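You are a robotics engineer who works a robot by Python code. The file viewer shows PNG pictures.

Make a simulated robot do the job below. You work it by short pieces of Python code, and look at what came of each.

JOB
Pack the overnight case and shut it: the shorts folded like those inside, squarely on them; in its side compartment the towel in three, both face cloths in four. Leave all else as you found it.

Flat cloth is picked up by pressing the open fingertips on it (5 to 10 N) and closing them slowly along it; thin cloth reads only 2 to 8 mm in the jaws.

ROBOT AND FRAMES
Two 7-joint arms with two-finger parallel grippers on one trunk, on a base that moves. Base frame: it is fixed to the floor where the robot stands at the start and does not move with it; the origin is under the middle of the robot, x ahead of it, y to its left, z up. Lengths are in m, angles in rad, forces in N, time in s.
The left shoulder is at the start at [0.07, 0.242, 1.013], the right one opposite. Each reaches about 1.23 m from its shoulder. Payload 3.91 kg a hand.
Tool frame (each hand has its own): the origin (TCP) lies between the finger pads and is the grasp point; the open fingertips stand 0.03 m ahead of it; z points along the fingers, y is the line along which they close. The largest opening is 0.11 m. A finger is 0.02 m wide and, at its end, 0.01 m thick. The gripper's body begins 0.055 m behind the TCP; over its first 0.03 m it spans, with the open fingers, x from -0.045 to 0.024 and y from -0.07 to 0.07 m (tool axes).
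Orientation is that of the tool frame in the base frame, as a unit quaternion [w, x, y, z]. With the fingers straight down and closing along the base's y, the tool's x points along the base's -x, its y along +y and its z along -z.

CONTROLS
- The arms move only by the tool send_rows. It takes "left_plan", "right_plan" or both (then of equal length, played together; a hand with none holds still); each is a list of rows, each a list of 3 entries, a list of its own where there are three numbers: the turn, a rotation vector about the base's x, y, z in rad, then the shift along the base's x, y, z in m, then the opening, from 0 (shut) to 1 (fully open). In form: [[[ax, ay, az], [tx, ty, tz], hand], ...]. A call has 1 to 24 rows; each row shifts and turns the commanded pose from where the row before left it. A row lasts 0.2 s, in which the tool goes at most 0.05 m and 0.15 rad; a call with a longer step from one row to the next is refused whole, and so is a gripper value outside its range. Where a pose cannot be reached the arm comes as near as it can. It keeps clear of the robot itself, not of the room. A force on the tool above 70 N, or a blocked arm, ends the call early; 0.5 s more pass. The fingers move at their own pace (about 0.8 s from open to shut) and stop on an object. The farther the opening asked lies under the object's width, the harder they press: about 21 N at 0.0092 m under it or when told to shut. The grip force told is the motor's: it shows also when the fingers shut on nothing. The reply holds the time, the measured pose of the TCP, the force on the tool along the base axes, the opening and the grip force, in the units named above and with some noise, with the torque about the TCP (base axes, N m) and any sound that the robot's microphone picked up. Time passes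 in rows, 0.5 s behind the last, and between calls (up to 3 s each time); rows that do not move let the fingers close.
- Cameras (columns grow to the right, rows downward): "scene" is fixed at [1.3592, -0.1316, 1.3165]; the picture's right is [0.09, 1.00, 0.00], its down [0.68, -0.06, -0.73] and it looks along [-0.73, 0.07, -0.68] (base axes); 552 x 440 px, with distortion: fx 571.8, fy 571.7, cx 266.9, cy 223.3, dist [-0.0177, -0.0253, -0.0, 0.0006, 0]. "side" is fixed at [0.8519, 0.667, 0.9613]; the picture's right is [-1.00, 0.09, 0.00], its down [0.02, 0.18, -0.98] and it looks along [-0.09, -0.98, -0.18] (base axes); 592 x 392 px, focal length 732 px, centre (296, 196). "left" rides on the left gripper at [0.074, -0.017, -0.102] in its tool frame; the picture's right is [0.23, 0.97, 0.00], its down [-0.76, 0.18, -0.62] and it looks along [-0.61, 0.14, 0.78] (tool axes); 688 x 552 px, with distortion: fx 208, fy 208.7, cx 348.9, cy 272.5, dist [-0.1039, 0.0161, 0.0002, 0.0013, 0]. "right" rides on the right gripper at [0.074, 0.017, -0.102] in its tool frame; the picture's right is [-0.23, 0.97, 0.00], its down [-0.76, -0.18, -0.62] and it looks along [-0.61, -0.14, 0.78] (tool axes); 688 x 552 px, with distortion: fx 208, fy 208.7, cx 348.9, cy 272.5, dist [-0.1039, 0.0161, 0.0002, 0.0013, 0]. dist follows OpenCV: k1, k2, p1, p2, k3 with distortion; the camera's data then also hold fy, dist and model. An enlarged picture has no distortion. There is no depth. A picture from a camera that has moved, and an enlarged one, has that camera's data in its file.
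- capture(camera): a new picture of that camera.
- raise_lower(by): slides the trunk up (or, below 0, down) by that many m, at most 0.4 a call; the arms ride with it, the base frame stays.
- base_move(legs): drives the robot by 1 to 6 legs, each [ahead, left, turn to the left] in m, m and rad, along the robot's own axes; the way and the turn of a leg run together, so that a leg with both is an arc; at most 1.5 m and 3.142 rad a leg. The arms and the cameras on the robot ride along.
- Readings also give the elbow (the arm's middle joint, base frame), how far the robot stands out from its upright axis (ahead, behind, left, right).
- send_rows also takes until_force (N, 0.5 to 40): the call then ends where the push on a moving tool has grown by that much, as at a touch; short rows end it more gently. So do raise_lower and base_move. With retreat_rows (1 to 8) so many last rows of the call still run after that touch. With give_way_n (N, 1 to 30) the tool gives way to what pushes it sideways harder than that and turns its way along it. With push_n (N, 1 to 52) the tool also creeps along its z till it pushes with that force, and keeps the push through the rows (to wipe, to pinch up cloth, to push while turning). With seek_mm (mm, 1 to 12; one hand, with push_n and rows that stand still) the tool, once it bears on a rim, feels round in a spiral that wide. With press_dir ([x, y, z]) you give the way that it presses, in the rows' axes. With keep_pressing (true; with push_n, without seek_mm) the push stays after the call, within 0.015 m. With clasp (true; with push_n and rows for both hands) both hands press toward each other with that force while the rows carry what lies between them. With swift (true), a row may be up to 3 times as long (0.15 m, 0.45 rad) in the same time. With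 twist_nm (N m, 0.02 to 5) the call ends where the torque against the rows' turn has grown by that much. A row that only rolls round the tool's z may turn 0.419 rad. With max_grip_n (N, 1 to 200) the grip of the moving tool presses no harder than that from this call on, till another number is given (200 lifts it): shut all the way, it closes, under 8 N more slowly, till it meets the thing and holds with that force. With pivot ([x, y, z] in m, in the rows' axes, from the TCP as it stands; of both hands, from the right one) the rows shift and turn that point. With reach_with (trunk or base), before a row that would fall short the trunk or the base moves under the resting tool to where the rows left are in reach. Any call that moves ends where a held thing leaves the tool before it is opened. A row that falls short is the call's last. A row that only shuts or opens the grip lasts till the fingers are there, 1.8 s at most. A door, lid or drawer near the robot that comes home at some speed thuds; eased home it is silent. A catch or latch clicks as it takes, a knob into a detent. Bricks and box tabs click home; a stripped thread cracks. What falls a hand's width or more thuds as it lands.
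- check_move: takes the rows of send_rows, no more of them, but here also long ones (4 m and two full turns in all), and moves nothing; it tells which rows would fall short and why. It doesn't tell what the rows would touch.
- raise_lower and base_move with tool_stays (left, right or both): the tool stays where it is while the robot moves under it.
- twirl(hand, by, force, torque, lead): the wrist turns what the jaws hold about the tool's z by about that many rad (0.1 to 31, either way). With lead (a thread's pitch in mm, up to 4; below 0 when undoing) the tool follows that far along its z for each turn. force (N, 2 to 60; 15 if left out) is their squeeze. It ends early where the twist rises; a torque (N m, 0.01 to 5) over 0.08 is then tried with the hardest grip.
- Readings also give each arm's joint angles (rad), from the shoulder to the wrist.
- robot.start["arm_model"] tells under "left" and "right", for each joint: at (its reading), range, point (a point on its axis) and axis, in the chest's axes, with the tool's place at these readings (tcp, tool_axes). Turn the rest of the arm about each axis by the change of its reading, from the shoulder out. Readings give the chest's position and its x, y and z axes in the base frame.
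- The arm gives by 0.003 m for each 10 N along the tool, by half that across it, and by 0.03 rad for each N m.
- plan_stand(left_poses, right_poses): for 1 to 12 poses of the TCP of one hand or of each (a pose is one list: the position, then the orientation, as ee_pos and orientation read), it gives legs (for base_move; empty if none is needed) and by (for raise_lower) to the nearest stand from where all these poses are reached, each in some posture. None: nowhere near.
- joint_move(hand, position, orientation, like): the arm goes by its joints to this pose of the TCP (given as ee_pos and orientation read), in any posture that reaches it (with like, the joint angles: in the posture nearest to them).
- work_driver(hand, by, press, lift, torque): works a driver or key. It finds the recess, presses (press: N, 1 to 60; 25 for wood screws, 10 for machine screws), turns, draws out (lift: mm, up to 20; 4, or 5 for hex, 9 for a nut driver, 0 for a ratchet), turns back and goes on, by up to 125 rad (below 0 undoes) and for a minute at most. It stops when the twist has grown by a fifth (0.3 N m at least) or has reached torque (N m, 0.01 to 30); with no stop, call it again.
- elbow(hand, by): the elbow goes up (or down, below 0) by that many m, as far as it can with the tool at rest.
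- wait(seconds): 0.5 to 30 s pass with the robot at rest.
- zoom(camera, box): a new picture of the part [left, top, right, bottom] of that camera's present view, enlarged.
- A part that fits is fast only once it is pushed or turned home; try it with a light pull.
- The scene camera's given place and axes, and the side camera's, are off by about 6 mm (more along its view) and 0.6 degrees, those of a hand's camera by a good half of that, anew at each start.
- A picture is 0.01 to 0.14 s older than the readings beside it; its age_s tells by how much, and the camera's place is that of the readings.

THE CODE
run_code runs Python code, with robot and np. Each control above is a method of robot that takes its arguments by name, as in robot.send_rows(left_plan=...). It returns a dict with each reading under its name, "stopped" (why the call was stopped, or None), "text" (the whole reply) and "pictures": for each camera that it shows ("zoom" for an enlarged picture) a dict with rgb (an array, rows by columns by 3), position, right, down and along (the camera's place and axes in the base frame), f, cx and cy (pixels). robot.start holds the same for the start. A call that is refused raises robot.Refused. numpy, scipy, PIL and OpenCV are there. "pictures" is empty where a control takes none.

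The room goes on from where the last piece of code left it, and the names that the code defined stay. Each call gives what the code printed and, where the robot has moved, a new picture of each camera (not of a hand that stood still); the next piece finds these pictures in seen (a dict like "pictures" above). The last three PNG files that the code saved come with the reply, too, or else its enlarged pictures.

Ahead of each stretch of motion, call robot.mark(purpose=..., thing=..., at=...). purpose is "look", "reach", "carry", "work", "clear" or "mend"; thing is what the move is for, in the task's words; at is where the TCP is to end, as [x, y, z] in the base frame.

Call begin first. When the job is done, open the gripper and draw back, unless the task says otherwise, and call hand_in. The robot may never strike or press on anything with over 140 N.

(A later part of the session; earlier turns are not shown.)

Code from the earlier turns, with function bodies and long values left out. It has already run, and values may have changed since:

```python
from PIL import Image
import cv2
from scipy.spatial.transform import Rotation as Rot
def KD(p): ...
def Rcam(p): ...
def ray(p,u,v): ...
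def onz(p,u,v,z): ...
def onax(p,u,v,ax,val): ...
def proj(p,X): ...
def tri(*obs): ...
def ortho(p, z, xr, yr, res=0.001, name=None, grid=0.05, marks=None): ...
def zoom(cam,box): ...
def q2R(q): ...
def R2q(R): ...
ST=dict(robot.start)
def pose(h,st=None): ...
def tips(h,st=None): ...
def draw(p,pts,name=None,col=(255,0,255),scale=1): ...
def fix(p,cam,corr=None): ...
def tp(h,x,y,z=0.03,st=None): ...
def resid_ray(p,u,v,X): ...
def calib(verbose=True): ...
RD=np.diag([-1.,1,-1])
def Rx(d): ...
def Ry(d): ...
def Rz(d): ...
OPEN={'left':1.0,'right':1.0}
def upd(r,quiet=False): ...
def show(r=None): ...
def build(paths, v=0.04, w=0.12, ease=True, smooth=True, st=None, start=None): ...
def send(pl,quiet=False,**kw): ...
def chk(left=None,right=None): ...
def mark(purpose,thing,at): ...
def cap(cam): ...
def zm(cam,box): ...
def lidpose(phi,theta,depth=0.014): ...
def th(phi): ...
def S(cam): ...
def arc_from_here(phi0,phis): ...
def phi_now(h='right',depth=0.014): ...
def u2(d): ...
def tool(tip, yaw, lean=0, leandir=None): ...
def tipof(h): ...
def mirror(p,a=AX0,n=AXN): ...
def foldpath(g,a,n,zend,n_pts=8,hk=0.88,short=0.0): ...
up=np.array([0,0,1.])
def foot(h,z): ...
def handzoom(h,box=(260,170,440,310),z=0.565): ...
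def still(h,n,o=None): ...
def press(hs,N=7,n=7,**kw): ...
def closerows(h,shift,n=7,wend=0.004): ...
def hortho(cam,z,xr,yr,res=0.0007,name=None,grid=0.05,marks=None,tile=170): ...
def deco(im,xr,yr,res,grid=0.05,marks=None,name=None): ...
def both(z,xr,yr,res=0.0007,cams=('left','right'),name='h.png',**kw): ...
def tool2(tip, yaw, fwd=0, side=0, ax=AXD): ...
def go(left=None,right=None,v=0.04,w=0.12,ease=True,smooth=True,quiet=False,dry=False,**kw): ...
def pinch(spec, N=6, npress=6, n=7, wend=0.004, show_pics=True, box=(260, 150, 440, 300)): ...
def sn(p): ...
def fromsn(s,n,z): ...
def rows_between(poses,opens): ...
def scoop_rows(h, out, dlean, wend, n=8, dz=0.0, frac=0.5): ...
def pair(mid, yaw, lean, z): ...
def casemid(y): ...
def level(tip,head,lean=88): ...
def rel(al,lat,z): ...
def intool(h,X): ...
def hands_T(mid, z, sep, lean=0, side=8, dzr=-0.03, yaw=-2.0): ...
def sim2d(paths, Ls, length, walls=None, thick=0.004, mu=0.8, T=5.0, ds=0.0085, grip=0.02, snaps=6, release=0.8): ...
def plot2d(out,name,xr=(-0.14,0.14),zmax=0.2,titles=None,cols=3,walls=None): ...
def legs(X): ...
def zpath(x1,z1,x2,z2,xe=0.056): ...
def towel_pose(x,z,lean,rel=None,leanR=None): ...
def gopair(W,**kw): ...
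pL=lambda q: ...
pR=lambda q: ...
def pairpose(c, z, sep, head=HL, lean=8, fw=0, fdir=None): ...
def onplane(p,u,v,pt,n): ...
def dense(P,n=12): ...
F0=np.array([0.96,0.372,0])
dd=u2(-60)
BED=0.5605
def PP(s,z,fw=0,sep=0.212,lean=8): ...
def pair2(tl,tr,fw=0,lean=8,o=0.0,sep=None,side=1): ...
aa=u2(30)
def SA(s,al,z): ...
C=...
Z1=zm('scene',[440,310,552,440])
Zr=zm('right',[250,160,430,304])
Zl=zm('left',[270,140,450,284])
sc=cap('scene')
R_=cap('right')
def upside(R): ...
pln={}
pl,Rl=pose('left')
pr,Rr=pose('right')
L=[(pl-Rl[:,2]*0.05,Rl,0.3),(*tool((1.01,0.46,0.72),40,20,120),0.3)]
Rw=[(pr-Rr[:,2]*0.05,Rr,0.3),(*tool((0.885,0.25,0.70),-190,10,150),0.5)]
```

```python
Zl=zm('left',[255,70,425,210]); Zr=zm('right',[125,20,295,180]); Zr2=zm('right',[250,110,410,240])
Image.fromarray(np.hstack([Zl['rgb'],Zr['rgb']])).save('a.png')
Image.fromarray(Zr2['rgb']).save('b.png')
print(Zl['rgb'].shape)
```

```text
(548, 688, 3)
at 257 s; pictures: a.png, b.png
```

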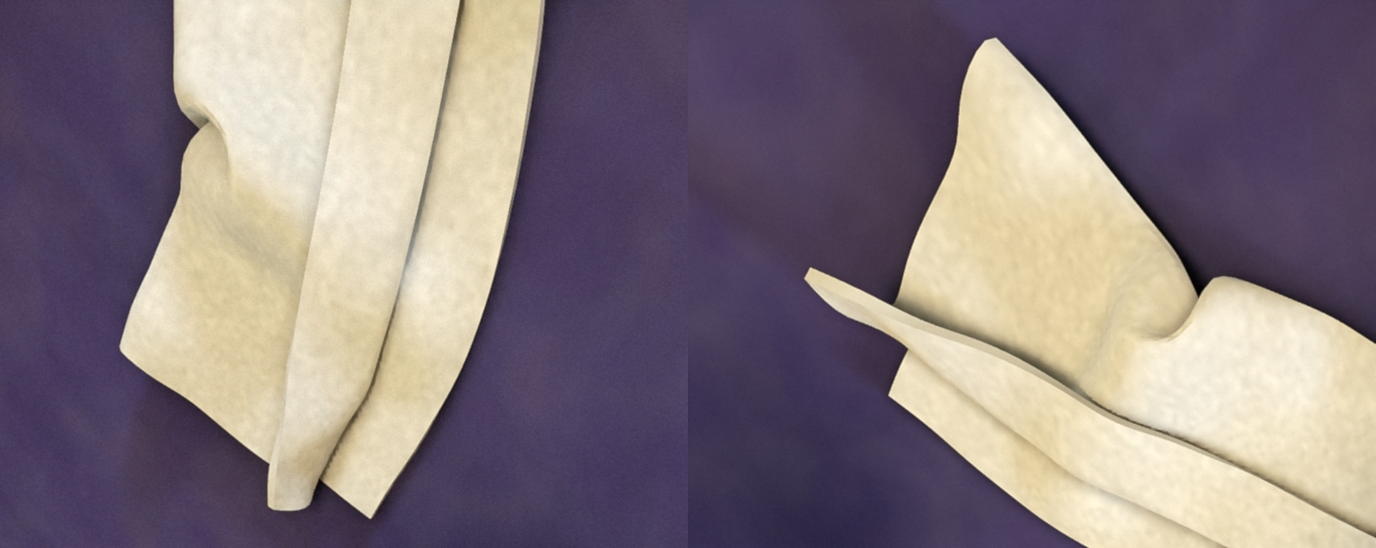

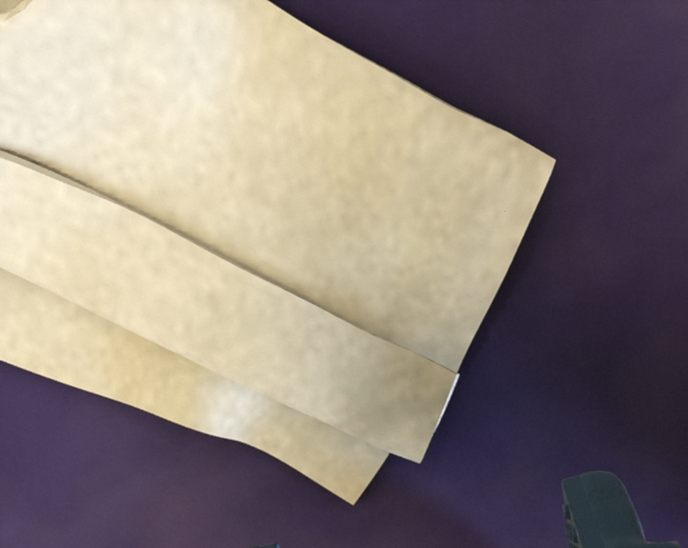

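```python
print('corner',tri((Zl,272,508),(Zr,122,269)))
print('bottom corner',tri((Zl,371,518),(Zr,201,396)))
print('nose corner',tri((Zl,121,347),(Zr,303,40)))
def curve3(A,ptsA,B,polyB,zr=(0.555,0.63)):
    polyB=dense(np.array(polyB,float),30); out=[]
    for uv in ptsA:
        zs=np.arange(zr[0],zr[1],0.0004); X=np.array([onz(A,*uv,z) for z in zs]); q=proj(B,X)
        d=np.linalg.norm(q[:,None]-polyB[None],axis=2).min(1); i=d.argmin(); out.append((X[i].round(4),round(d[i],1)))
    return out
edgeR=[(122,268),(162,286),(212,308),(262,332),(312,352),(362,377),(412,408),(462,430),(512,448),(562,471),(612,498),(688,533)]
for o in curve3(Zl,[(272,460),(281,410),(292,345),(302,275),(315,205),(328,130),(340,60),(349,5)],Zr,edgeR): print(o)
print('hinge')
hingeR=[(222,350),(262,388),(312,428),(362,462),(412,487),(462,510),(532,545)]
for o in curve3(Zl,[(322,475),(352,418),(378,365),(400,285),(420,200),(438,100),(455,10)],Zr,hingeR): print(o)
sc=cap('scene'); Z1=zm('scene',[440,320,552,440]); Image.fromarray(cv2.resize(Z1['rgb'],None,fx=2,fy=2,interpolation=cv2.INTER_CUBIC)).save('a.png')
```

```text
corner (array([1.0847, 0.3994, 0.5913]), [0.0012, 0.0012])
bottom corner (array([1.0619, 0.4245, 0.563 ]), [0.0015, 0.0015])
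nose corner (array([1.1108, 0.3102, 0.5735]), [0.0014, 0.0014])
(array([1.0713, 0.3865, 0.597 ]), np.float64(0.4))
(array([1.0584, 0.3747, 0.5934]), np.float64(0.7))
(array([1.043 , 0.3598, 0.5886]), np.float64(0.5))
(array([1.0264, 0.346 , 0.5886]), np.float64(0.8))
(array([1.0107, 0.3339, 0.5882]), np.float64(0.4))
(array([0.9965, 0.3198, 0.5826]), np.float64(0.5))
(array([0.984 , 0.3073, 0.5778]), np.float64(0.7))
(array([0.9744, 0.2992, 0.577 ]), np.float64(0.7))
hinge
(array([1.069 , 0.3988, 0.5698]), np.float64(16.9))
(array([1.0428, 0.3902, 0.5754]), np.float64(0.1))
(array([1.0239, 0.3815, 0.5738]), np.float64(0.5))
(array([1.0025, 0.3665, 0.5746]), np.float64(0.4))
(array([0.9838, 0.3508, 0.5722]), np.float64(0.6))
(array([0.9649, 0.3347, 0.5746]), np.float64(0.4))
(array([0.9497, 0.3266, 0.5874]), np.float64(23.0))
at 257 s; pictures: a.png
```

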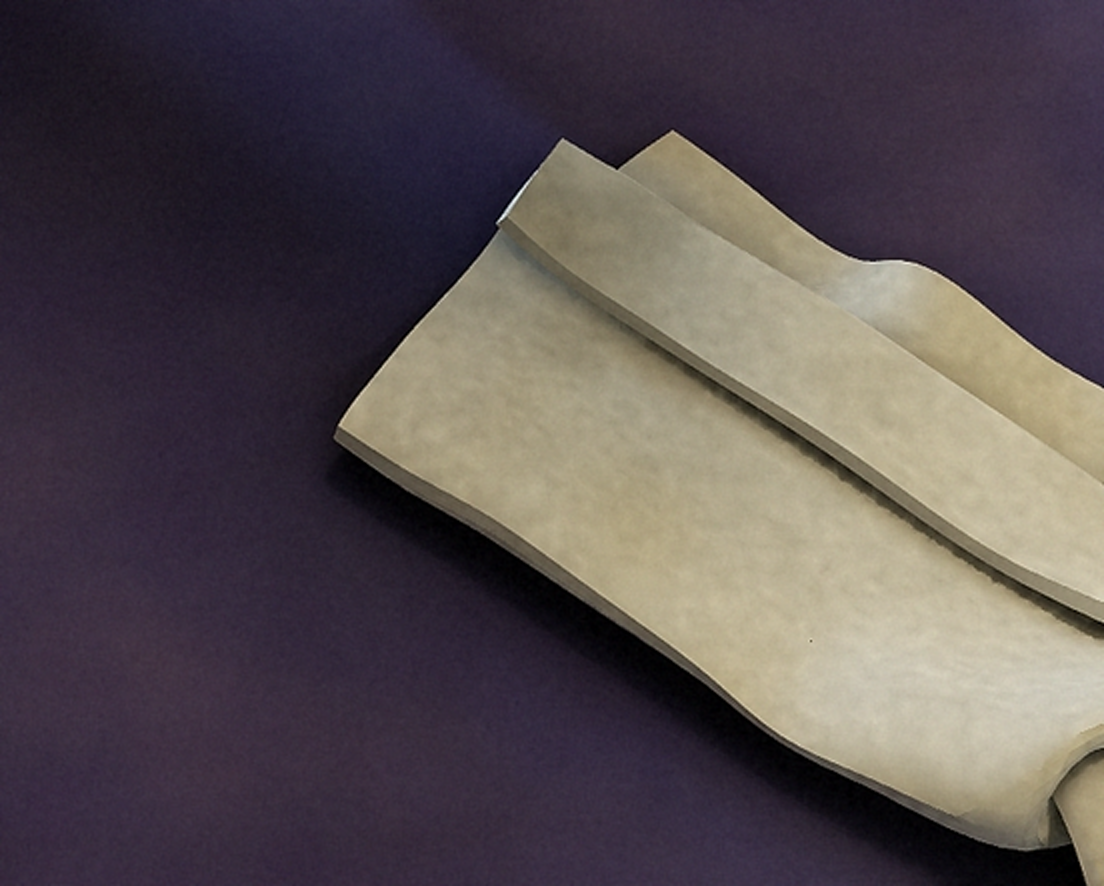

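```python
o23=u2(23); OFF=o23*0.035
def T_(p,lean=0): return (*tool(np.array(p)+OFF,113,lean,23),0.55)
L=[(*tool((1.085,0.375,0.65),95),0.5),T_((1.074,0.350,0.592))]
Rw=[(*tool((0.74,0.22,0.75),-170),0.5)]
mark('mend','turned-back edge of the white face cloth',T_((1.047,0.42,0.579))[0])
r=go(left=L,right=Rw,v=0.03)
Z=zm('left',[230,130,450,306]); Image.fromarray(draw(Z,foot('left',0.575))).save('h.png')
YR1=cap('right'); hortho('right',0.585,(0.58,0.85),(0.1,0.42),res=0.0005,name='y.png')
print(tips('left').round(4))
```

```text
Traceback (most recent call last):
  File "code110", line 6, in <module>
    r=go(left=L,right=Rw,v=0.03)
  File "code51", line 4, in go
    pl=build(paths,v,w,ease,smooth)
  File "code9", line 36, in build
    seg=[max([0.05]+[max(np.linalg.norm(L[i+1][0]-L[i][0])/vs[i],Rot.from_matrix(L[i+1][1]@L[i][1].T).magnitude()/w,abs(L[i+1][2]-L[i][2])/0.25) for L in W.values()]) for i in range(m-1)]
                                        ~^^^^^
IndexError: list index out of range
at 257 s; pictures: none, as the robot has not moved
```

```python
Rw=[(*tool((0.79,0.23,0.735),-177,3,150),0.5),(*tool((0.74,0.22,0.75),-170),0.5)]
r=go(left=L,right=Rw,v=0.03)
Z=zm('left',[230,130,450,306]); Image.fromarray(draw(Z,foot('left',0.575))).save('h.png')
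YR1=cap('right'); hortho('right',0.585,(0.58,0.85),(0.1,0.42),res=0.0005,name='y.png')
print(tips('left').round(4))
```

```text
t=259.7 stopped=None
 left: p=[1.1068, 0.3635, 0.6218] F=[0.5, -0.1, 0.3] w=0.0602 g=0.1
 right: p=[0.7398, 0.2203, 0.78] F=[0.4, -0.1, -0.2] w=0.0542 g=0.0
  > left joints allow a turn about the tool's z of: [2.967, -2.793]
  > right joints allow a turn about the tool's z of: [2.094, -3.84]
[[1.1307 0.3845 0.5919]
 [1.1399 0.3883 0.5919]
 [1.1385 0.366  0.5918]
 [1.1477 0.3699 0.5919]
 [1.0752 0.3611 0.5918]
 [1.066  0.3572 0.5917]
 [1.083  0.3426 0.5917]
 [1.0738 0.3388 0.5917]]
at 260 s; pictures: scene, right, left, side, h.png, y.png
```

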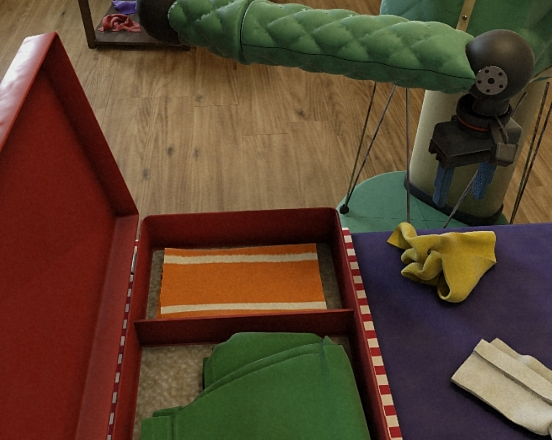

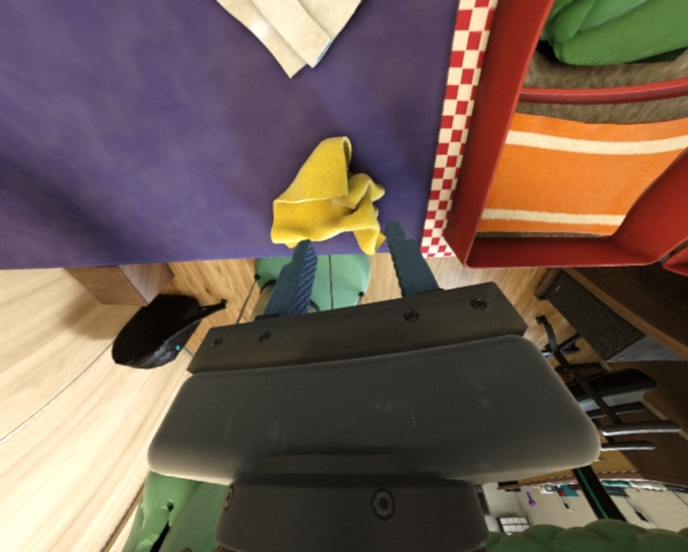

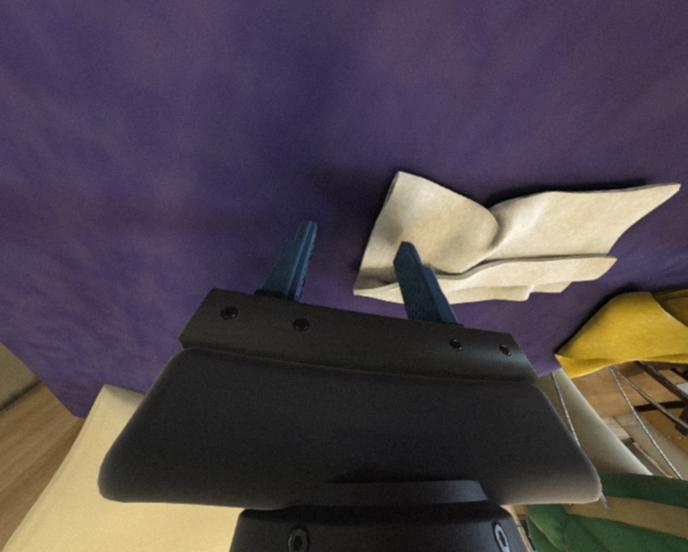

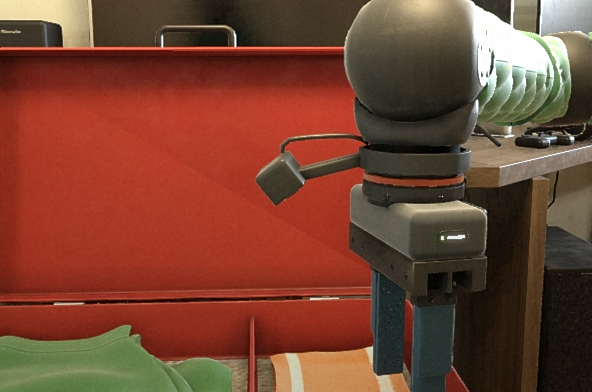

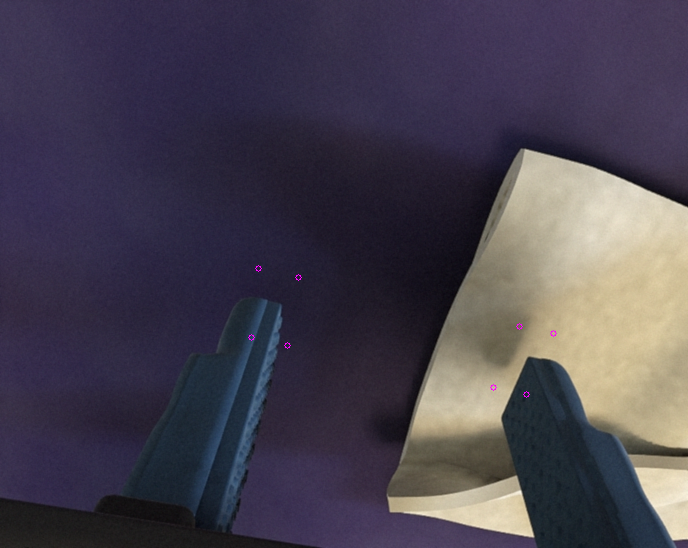

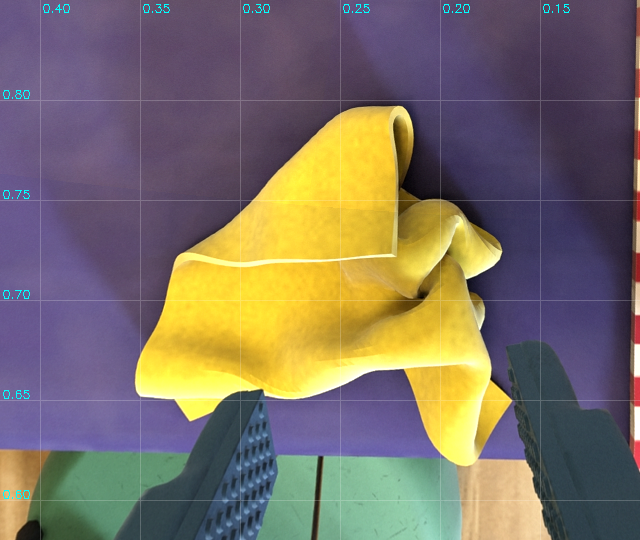

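```python
YZ1=zm('right',[255,125,405,265]); YS=zm('scene',[380,210,505,310])
L=[T_((1.069,0.364,0.583)),T_((1.061,0.387,0.580)),T_((1.046,0.422,0.579))]
r=go(left=L,v=0.014)
Z=zm('left',[300,80,560,288]); Image.fromarray(Z['rgb']).save('h.png')
hortho('left',0.57,(0.85,1.18),(0.15,0.48),res=0.0006,name='y.png')
```

```text
t=261.4 stopped=None
 left: p=[1.0778, 0.4361, 0.6096] F=[0.5, 0.0, 0.2] w=0.0602 g=0.1
 right: p=[0.7398, 0.22, 0.7799] F=[0.5, 0.0, -0.1] w=0.0542 g=0.1
  > left joints allow a turn about the tool's z of: [2.967, -2.793]
at 261 s; pictures: scene, left, side, h.png, y.png
```

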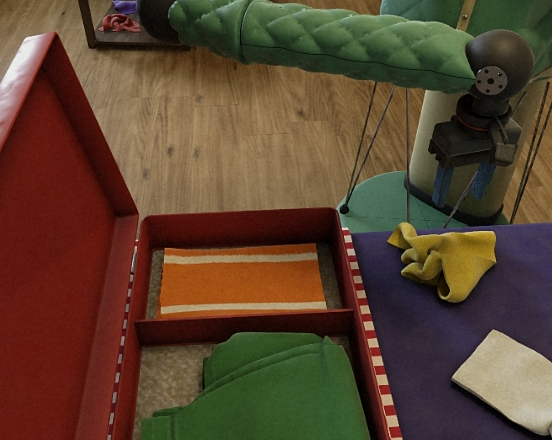

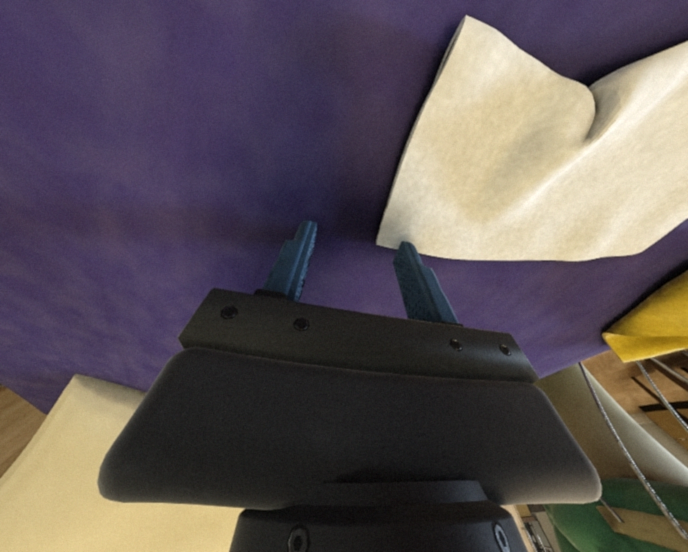

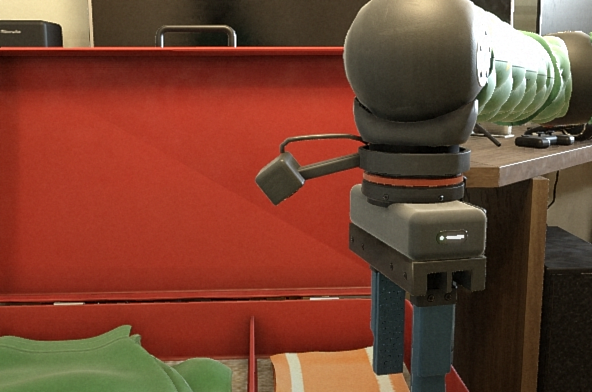

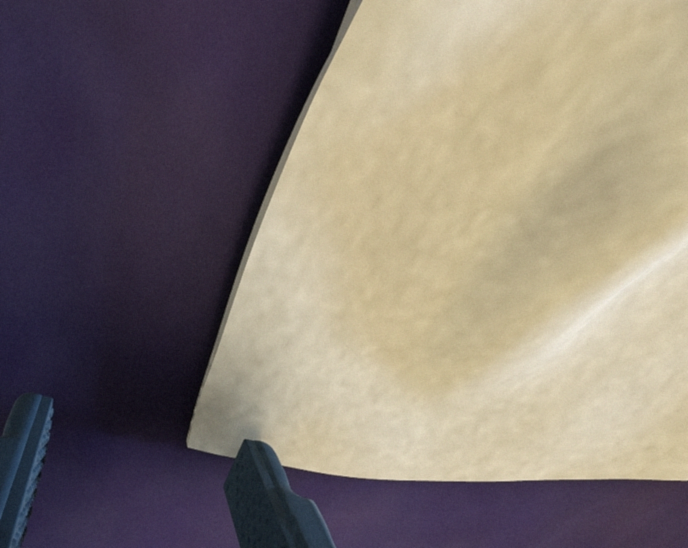

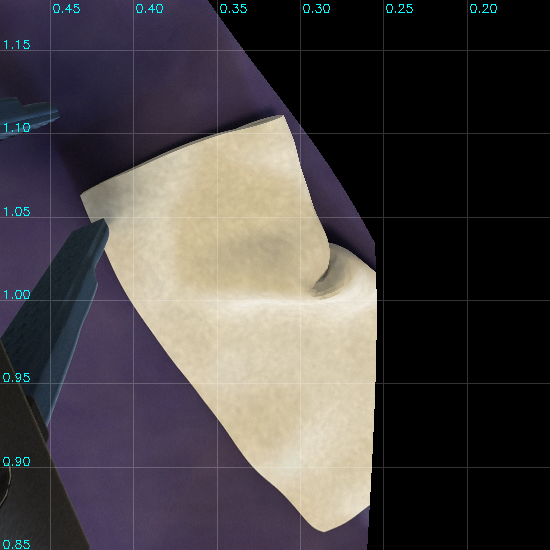

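```python
o21=u2(21)
G=np.array([1.0685,0.362,0])
L=[(*tool((1.077,0.415,0.596),112.5,1,21),0.56),(*tool(G+up*0.592,111,4.5,21),0.58),(*tool(G+up*0.571,111,4.5,21),0.58)]
mark('reach','white face cloth',L[-1][0])
r=go(left=L,v=0.022)
Z=zm('left',[250,130,470,306]); Image.fromarray(draw(Z,foot('left',0.565))).save('h.png')
print(tips('left').round(4))
```

```text
t=262.9 stopped=None
 left: p=[1.0706, 0.3626, 0.6002] F=[0.4, 0.3, 0.6] w=0.063 g=0.1
 right: p=[0.7401, 0.2199, 0.7797] F=[0.4, 0.0, 0.4] w=0.0542 g=0.0
  > left joints allow a turn about the tool's z of: [2.967, -2.793]
[[1.0943 0.3824 0.5679]
 [1.1036 0.3859 0.5672]
 [1.1015 0.3637 0.568 ]
 [1.1108 0.3673 0.5672]
 [1.0356 0.3598 0.5726]
 [1.0263 0.3562 0.5733]
 [1.0428 0.3411 0.5726]
 [1.0335 0.3376 0.5734]]
at 263 s; pictures: scene, left, side, h.png
```

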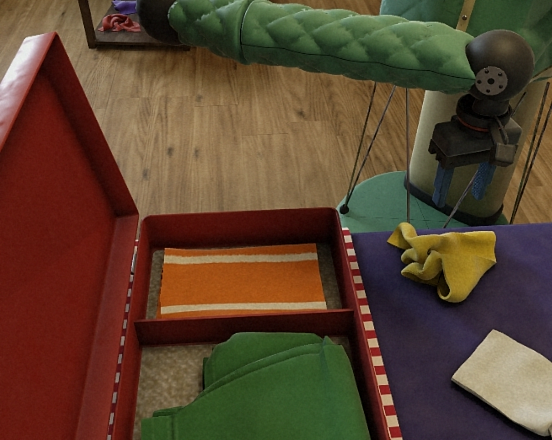

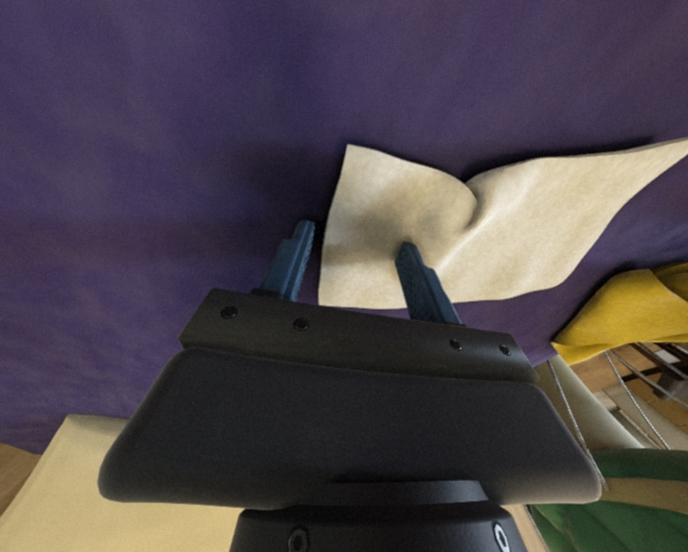

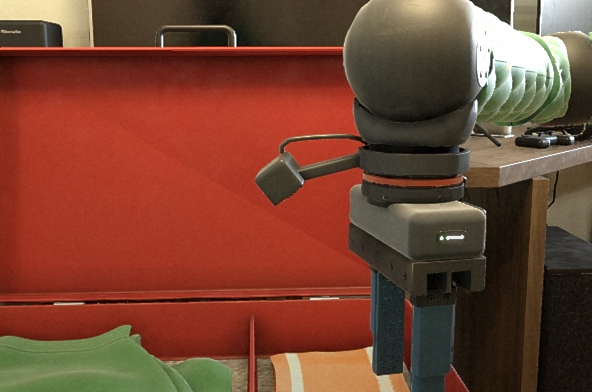

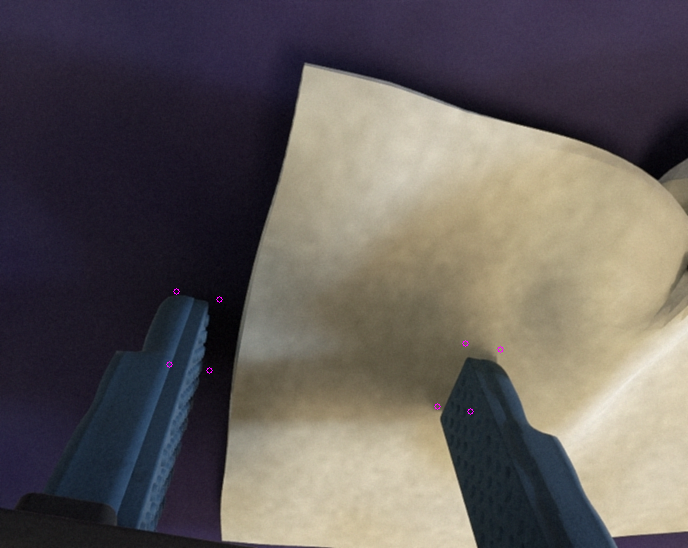

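```python
def scoop2(h,out,lean0,dh=0.0052,wend=0.010,n=9,lmax=14,frac=0.5):
    t=tipof(h); _,R=pose(h); w0=OPEN[h]*.11; ps=[];os=[]
    for i in range(n+1):
        k=i/n; w=w0+(wend-w0)*k
        l=lean0 if i==0 else min(lmax,max(lean0,np.degrees(np.arcsin(min(1,dh/(w+0.01))))))
        Rk=Rot.from_rotvec(np.cross(up,out)*np.radians(l-lean0)).as_matrix()@R
        tk=t-out*(w0-w)*frac
        ps.append((tk-Rk[:,2]*0.03,Rk)); os.append(w/.11)
    return rows_between(ps,os[1:])+[[[0,0,0],[0,0,0],float(max(0,(wend-0.008)/.11))],[[0,0,0],[0,0,0],0.0],[[0,0,0],[0,0,0],0.0]]
mark('reach','white face cloth',pose('left')[0]-up*0.006-o21*0.022)
rows=[[[0,0,0],[0,0,-0.0025],OPEN['left']]]*2+still('left',5)+scoop2('left',o21,4.5,wend=0.012)
r=send({'left_plan':rows},push_n=7)
print(tips('left').round(4))
Z=zm('left',[250,130,470,306]); Image.fromarray(Z['rgb']).save('h.png')
```

```text
t=267.1 stopped=None
 left: p=[1.0518, 0.3556, 0.5947] F=[4.2, 0.7, 6.6] w=0.0109 g=19.3
 right: p=[0.7399, 0.22, 0.7798] F=[0.3, 0.1, 0.4] w=0.0542 g=0.2
  > left joints allow a turn about the tool's z of: [2.967, -2.967]
[[1.0468 0.3641 0.5642]
 [1.0558 0.3675 0.5618]
 [1.054  0.3454 0.5644]
 [1.0631 0.3489 0.562 ]
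 [1.0369 0.3603 0.5667]
 [1.0278 0.3568 0.569 ]
 [1.0441 0.3416 0.5669]
 [1.035  0.3381 0.5692]]
at 267 s; pictures: scene, left, side, h.png
```

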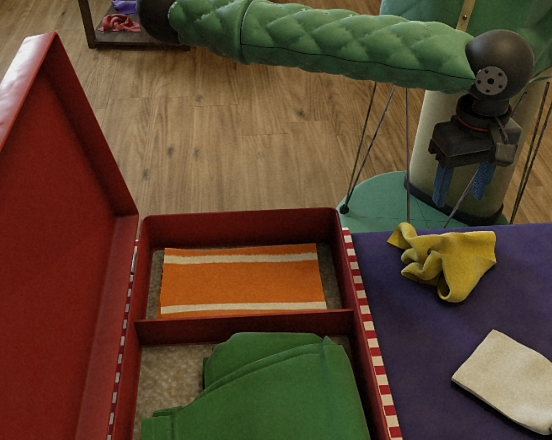

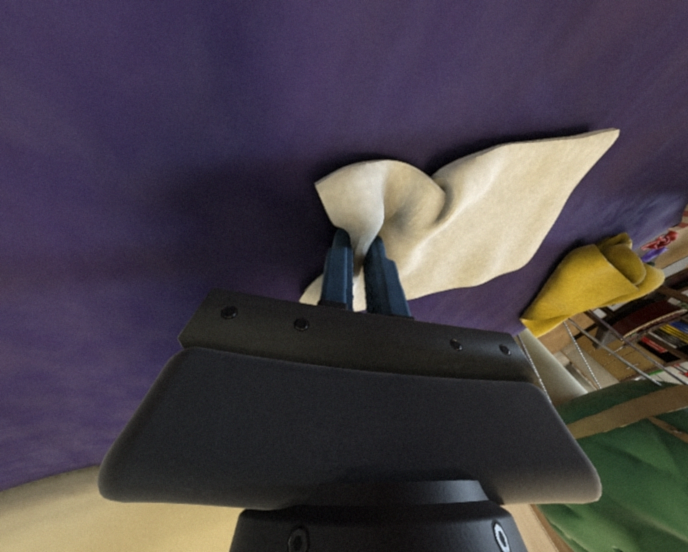

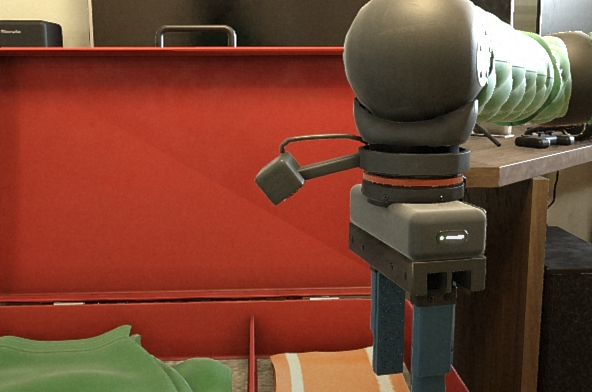

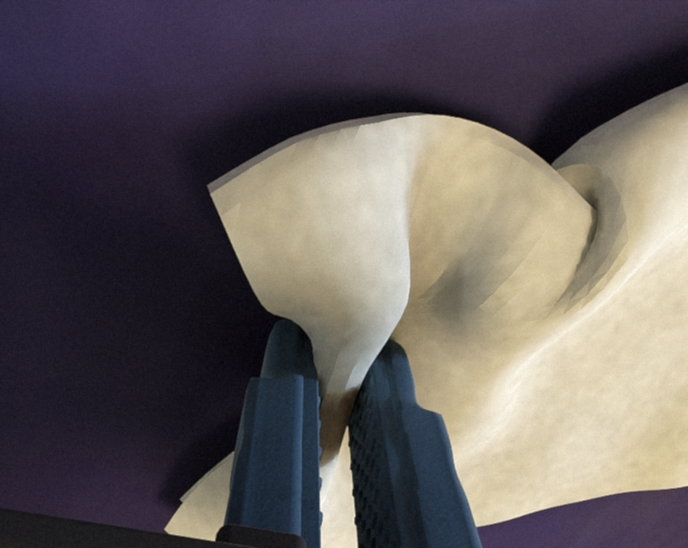

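```python
t=tipof('left'); pl,Rl=pose('left')
L=[(pl+up*0.03-o21*0.004,Rl,0),(*tool((0.995,0.325,0.70),108,5,21),0),(*tool((0.94,0.27,0.84),85),0),(*tool((0.84,0.12,0.90),40),0),(*tool((0.745,-0.03,0.895),4),0),(*tool((0.728,-0.08,0.835),-2),0)]
pr,Rr=pose('right')
R1=(*tool((0.66,0.18,0.745),-163),0.5); R2=(*tool((0.54,0.11,0.73),-150),0.5)
Rw=[(pr+[-0.01,-0.005,0],Rr,0.5),R1,R2,R2,R2,R2]
go(left=L,right=Rw,v=0.03,dry=True)
mark('carry','white face cloth',L[-1][0])
r=go(left=L,right=Rw,v=0.03)
print(ST['left_elbow'],ST['right_elbow'])
Z1=zm('scene',[130,110,380,330]); Image.fromarray(cv2.resize(Z1['rgb'],None,fx=2,fy=2,interpolation=cv2.INTER_CUBIC)).save('a.png')
```

```text
rows 27 CHECK: every row is in reach
t=273.4 stopped=None
 left: p=[0.7275, -0.0808, 0.863] F=[0.2, 0.4, -0.1] w=0.0082 g=18.8
 right: p=[0.5395, 0.1092, 0.7605] F=[0.1, 0.1, 0.4] w=0.0542 g=0.1
  > left joints allow a turn about the tool's z of: [1.92, -4.014]
  > right joints allow a turn about the tool's z of: [2.443, -3.491]
[0.975, 0.356, 1.039] [0.253, -0.299, 0.943]
at 274 s; pictures: scene, right, left, side, a.png
```

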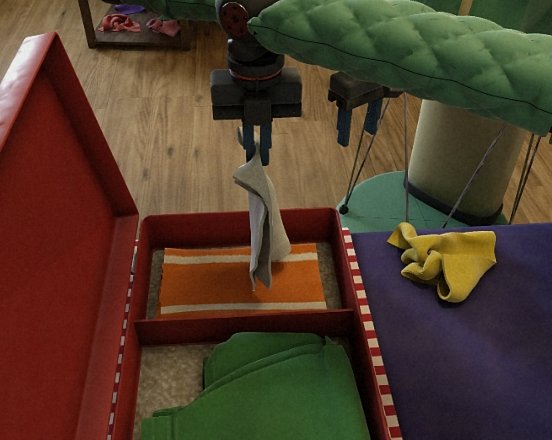

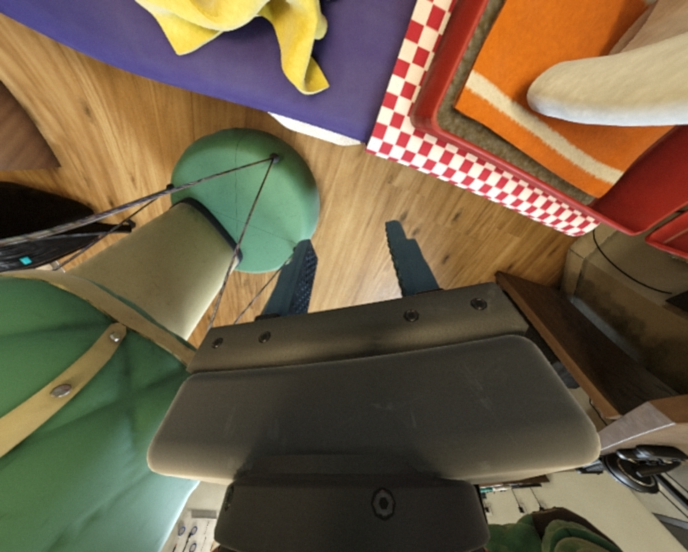

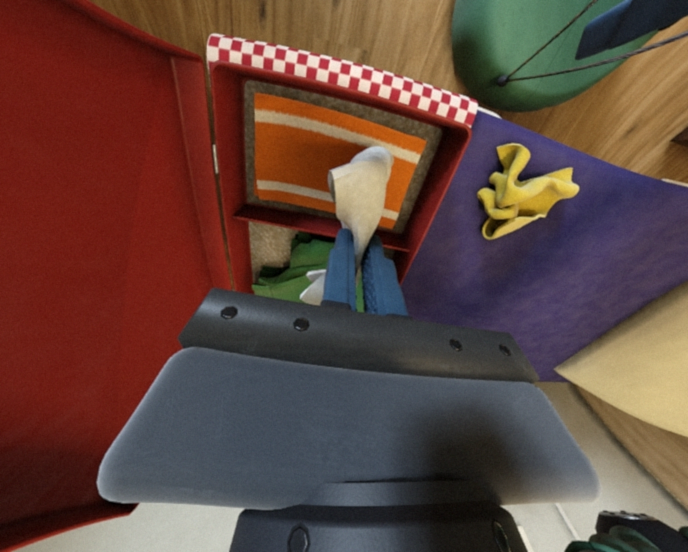

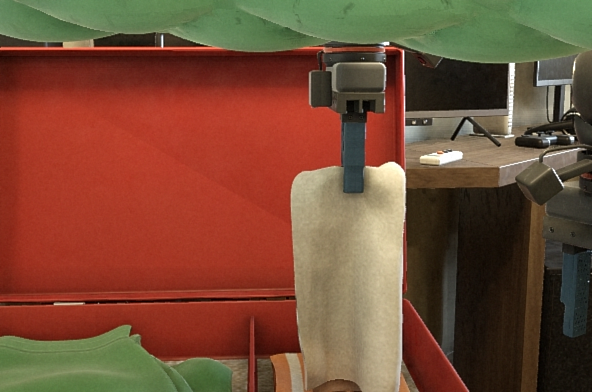

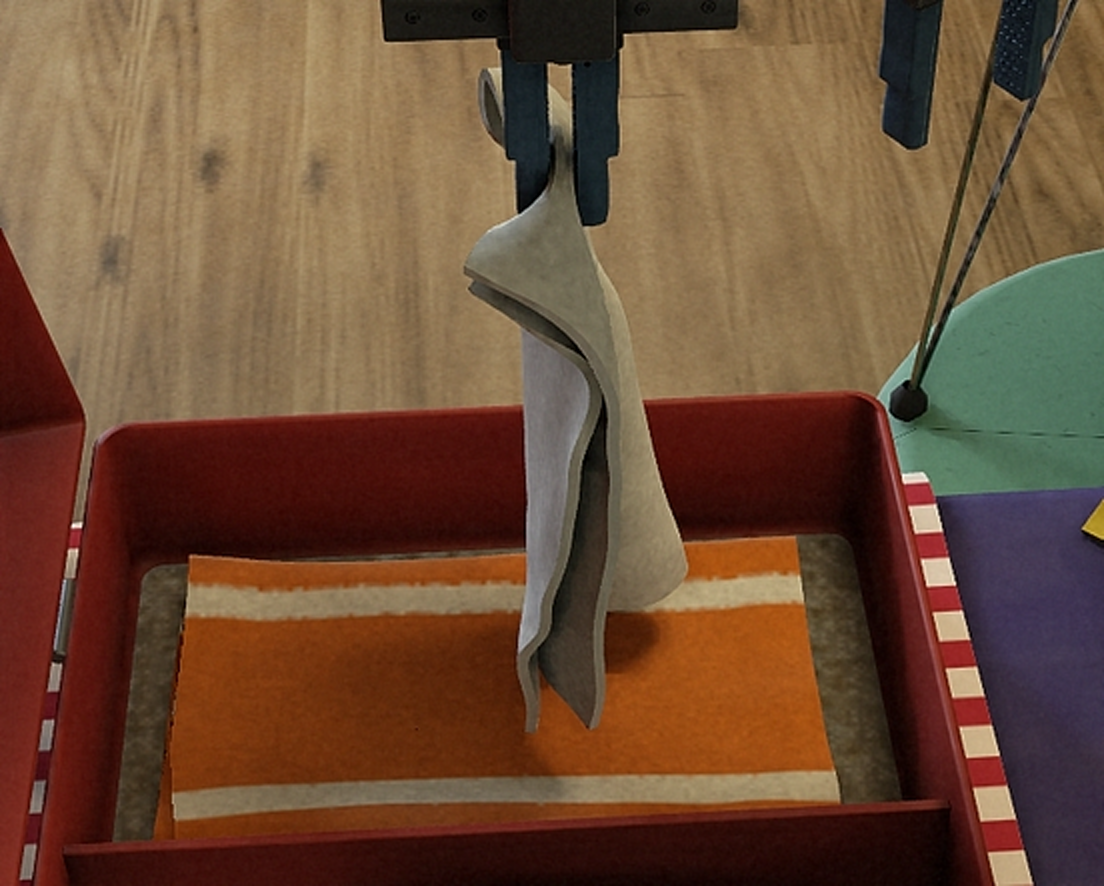

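```python
sd=cap('side'); YL1=cap('left'); YLZ=zm('left',[465,130,595,250]); YR2=cap('right')
for uv in [(530,732),(592,728),(688,575),(640,611),(465,270),(488,70)]:
    print(uv,[onplane(Z1,uv[0]/2,uv[1]/2,[x,0,0],np.array([1.,0,0])).round(3) for x in((0.775,0.785) if uv[0] in(530,592,465) else (0.67,0.685))])
for uv in [(340,379),(305,391),(400,388),(292,190),(405,178),(300,172),(353,193)]:
    print(uv,onplane(sd,*uv,[0,-0.07,0],np.array([0,1.,0])).round(3))
print(tri((Z1,688/2,575/2),(YR2,532,92)))
print(tipof('left'))
```

```text
(530, 732) [array([ 0.775, -0.1  ,  0.612]), array([ 0.785, -0.1  ,  0.624])]
(592, 728) [array([ 0.775, -0.075,  0.612]), array([ 0.785, -0.076,  0.624])]
(688, 575) [array([ 0.67 , -0.024,  0.585]), array([ 0.685, -0.026,  0.601])]
(640, 611) [array([ 0.67 , -0.045,  0.564]), array([ 0.685, -0.046,  0.581])]
(465, 270) [array([ 0.775, -0.116,  0.846]), array([ 0.785, -0.116,  0.854])]
(488, 70) [array([ 0.67 , -0.102,  0.853]), array([ 0.685, -0.102,  0.863])]
(340, 379) [ 0.739 -0.07   0.628]
(305, 391) [ 0.778 -0.07   0.615]
(400, 388) [ 0.673 -0.07   0.614]
(292, 190) [ 0.791 -0.07   0.837]
(405, 178) [ 0.674 -0.07   0.848]
(300, 172) [ 0.783 -0.07   0.855]
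(353, 193) [ 0.728 -0.07   0.833]
(array([ 0.6956, -0.0308,  0.6158]), [0.0041, 0.0041])
[ 0.7276 -0.0807  0.833 ]
at 276 s; pictures: 701_zoom.png
```

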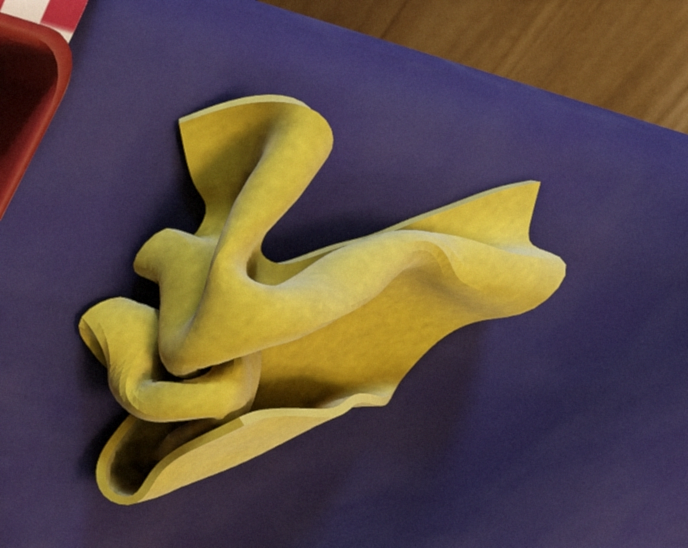

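```python
TW=0.586
def DP(y,z,lean=0,x=None,yaw=-2,o=0.0,ld=88): 
    x=0.728+(y+0.11)*0.035 if x is None else x
    return (*tool((x,y,TW+z),yaw,lean,ld),o)
B=[DP(-0.10,0.219),DP(-0.14,0.205),DP(-0.18,0.187),DP(-0.21,0.15,2),DP(-0.235,0.108,5)]
mark('work','fold the white face cloth in four on the towel',B[-1][0])
r=go(left=B,v=0.018)
Z1=zm('scene',[130,150,360,334]); Image.fromarray(cv2.resize(Z1['rgb'],None,fx=2,fy=2,interpolation=cv2.INTER_CUBIC)).save('a.png')
both(0.59,(0.6,0.86),(-0.3,0.06),res=0.0006,cams=('left','scene'),name='h.png')
```

```text
t=279.6 stopped=None
 left: p=[0.7235, -0.2308, 0.7239] F=[0.2, 0.1, 0.0] w=0.0082 g=17.8
 right: p=[0.539, 0.1088, 0.7604] F=[0.4, 0.4, 0.3] w=0.0542 g=0.0
  > left joints allow a turn about the tool's z of: [1.745, -4.189]
at 280 s; pictures: scene, left, side, a.png, h.png
```

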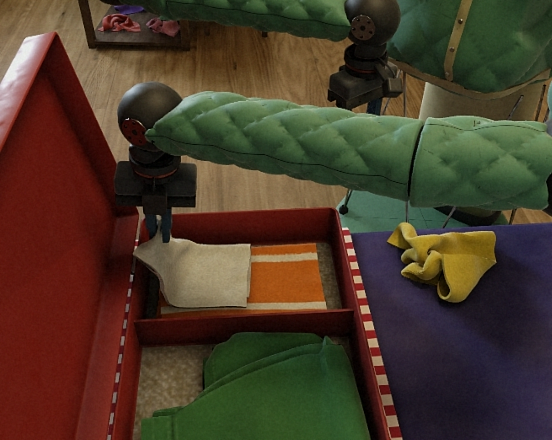

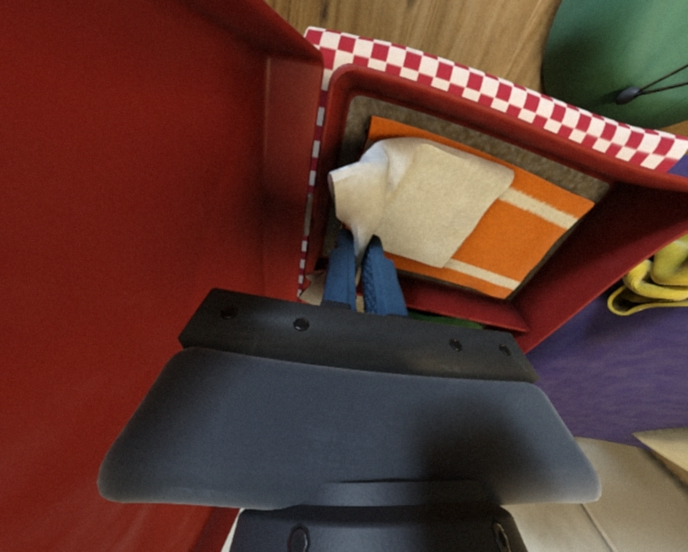

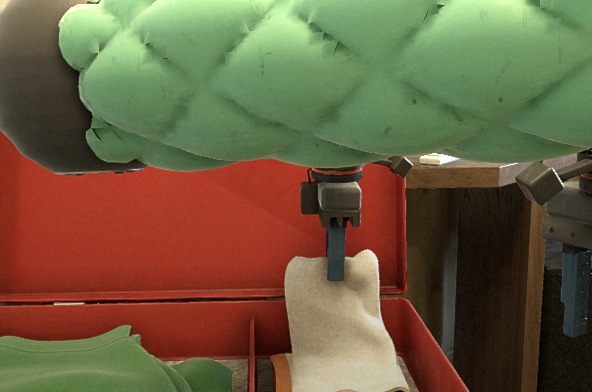

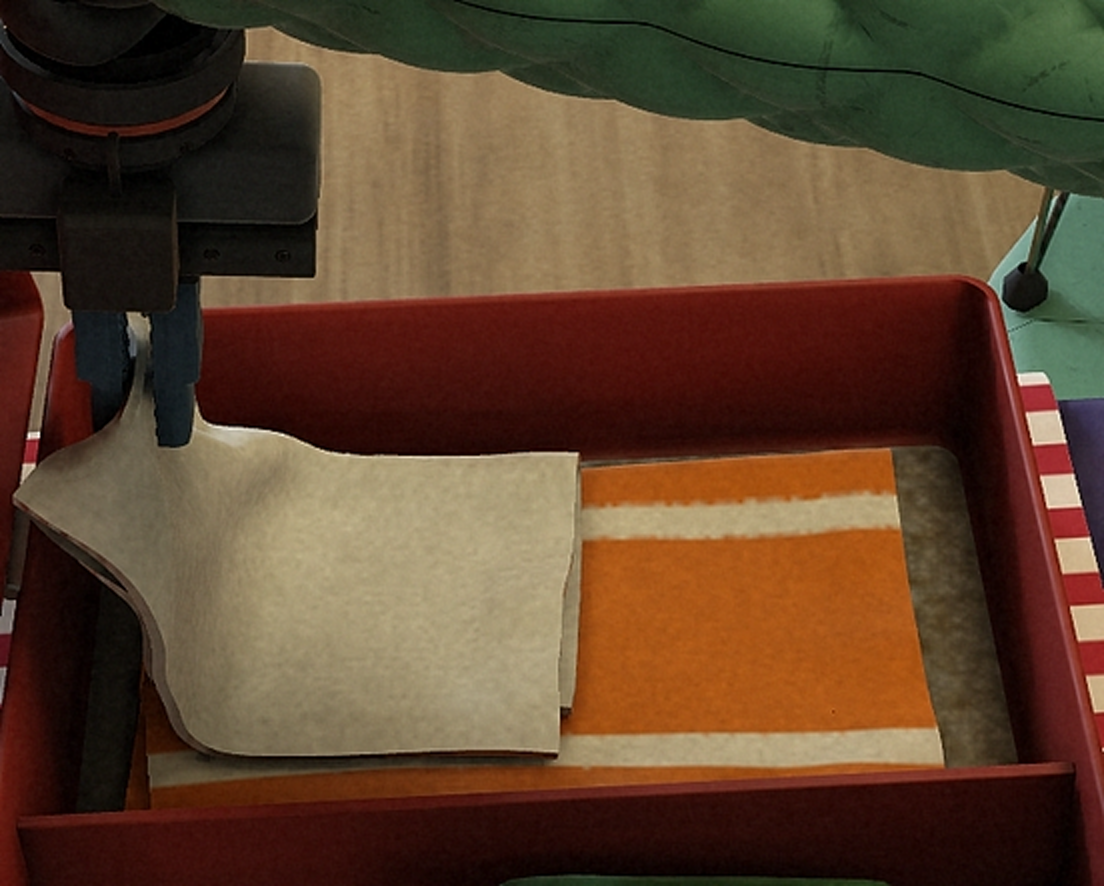

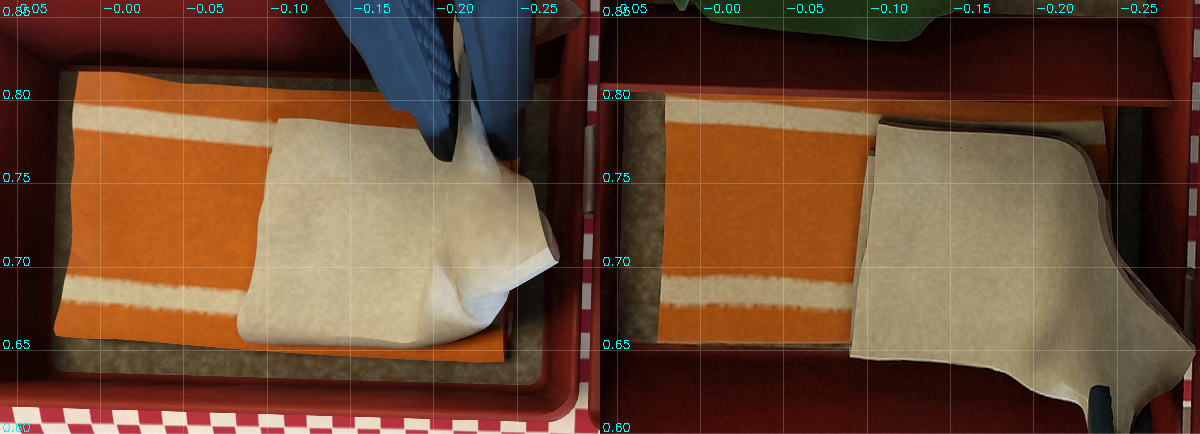

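```python
B=[DP(-0.259,0.125,15),DP(-0.243,0.10,14),DP(-0.228,0.078,18)]
mark('work','fold the white face cloth in four on the towel',B[-1][0])
r=go(left=B,v=0.016,w=0.08)
Z1=zm('scene',[130,150,360,334]); Image.fromarray(cv2.resize(Z1['rgb'],None,fx=2,fy=2,interpolation=cv2.INTER_CUBIC)).save('a.png')
both(0.592,(0.6,0.86),(-0.3,0.06),res=0.0006,cams=('left','scene'),name='h.png')
```

```text
t=282.0 stopped=None
 left: p=[0.7242, -0.2189, 0.6922] F=[0.1, 0.0, 0.2] w=0.0082 g=18.1
 right: p=[0.5392, 0.109, 0.7603] F=[0.1, 0.1, 0.2] w=0.0542 g=0.0
  > left joints allow a turn about the tool's z of: [1.92, -4.712]
at 282 s; pictures: scene, left, side, a.png, h.png
```

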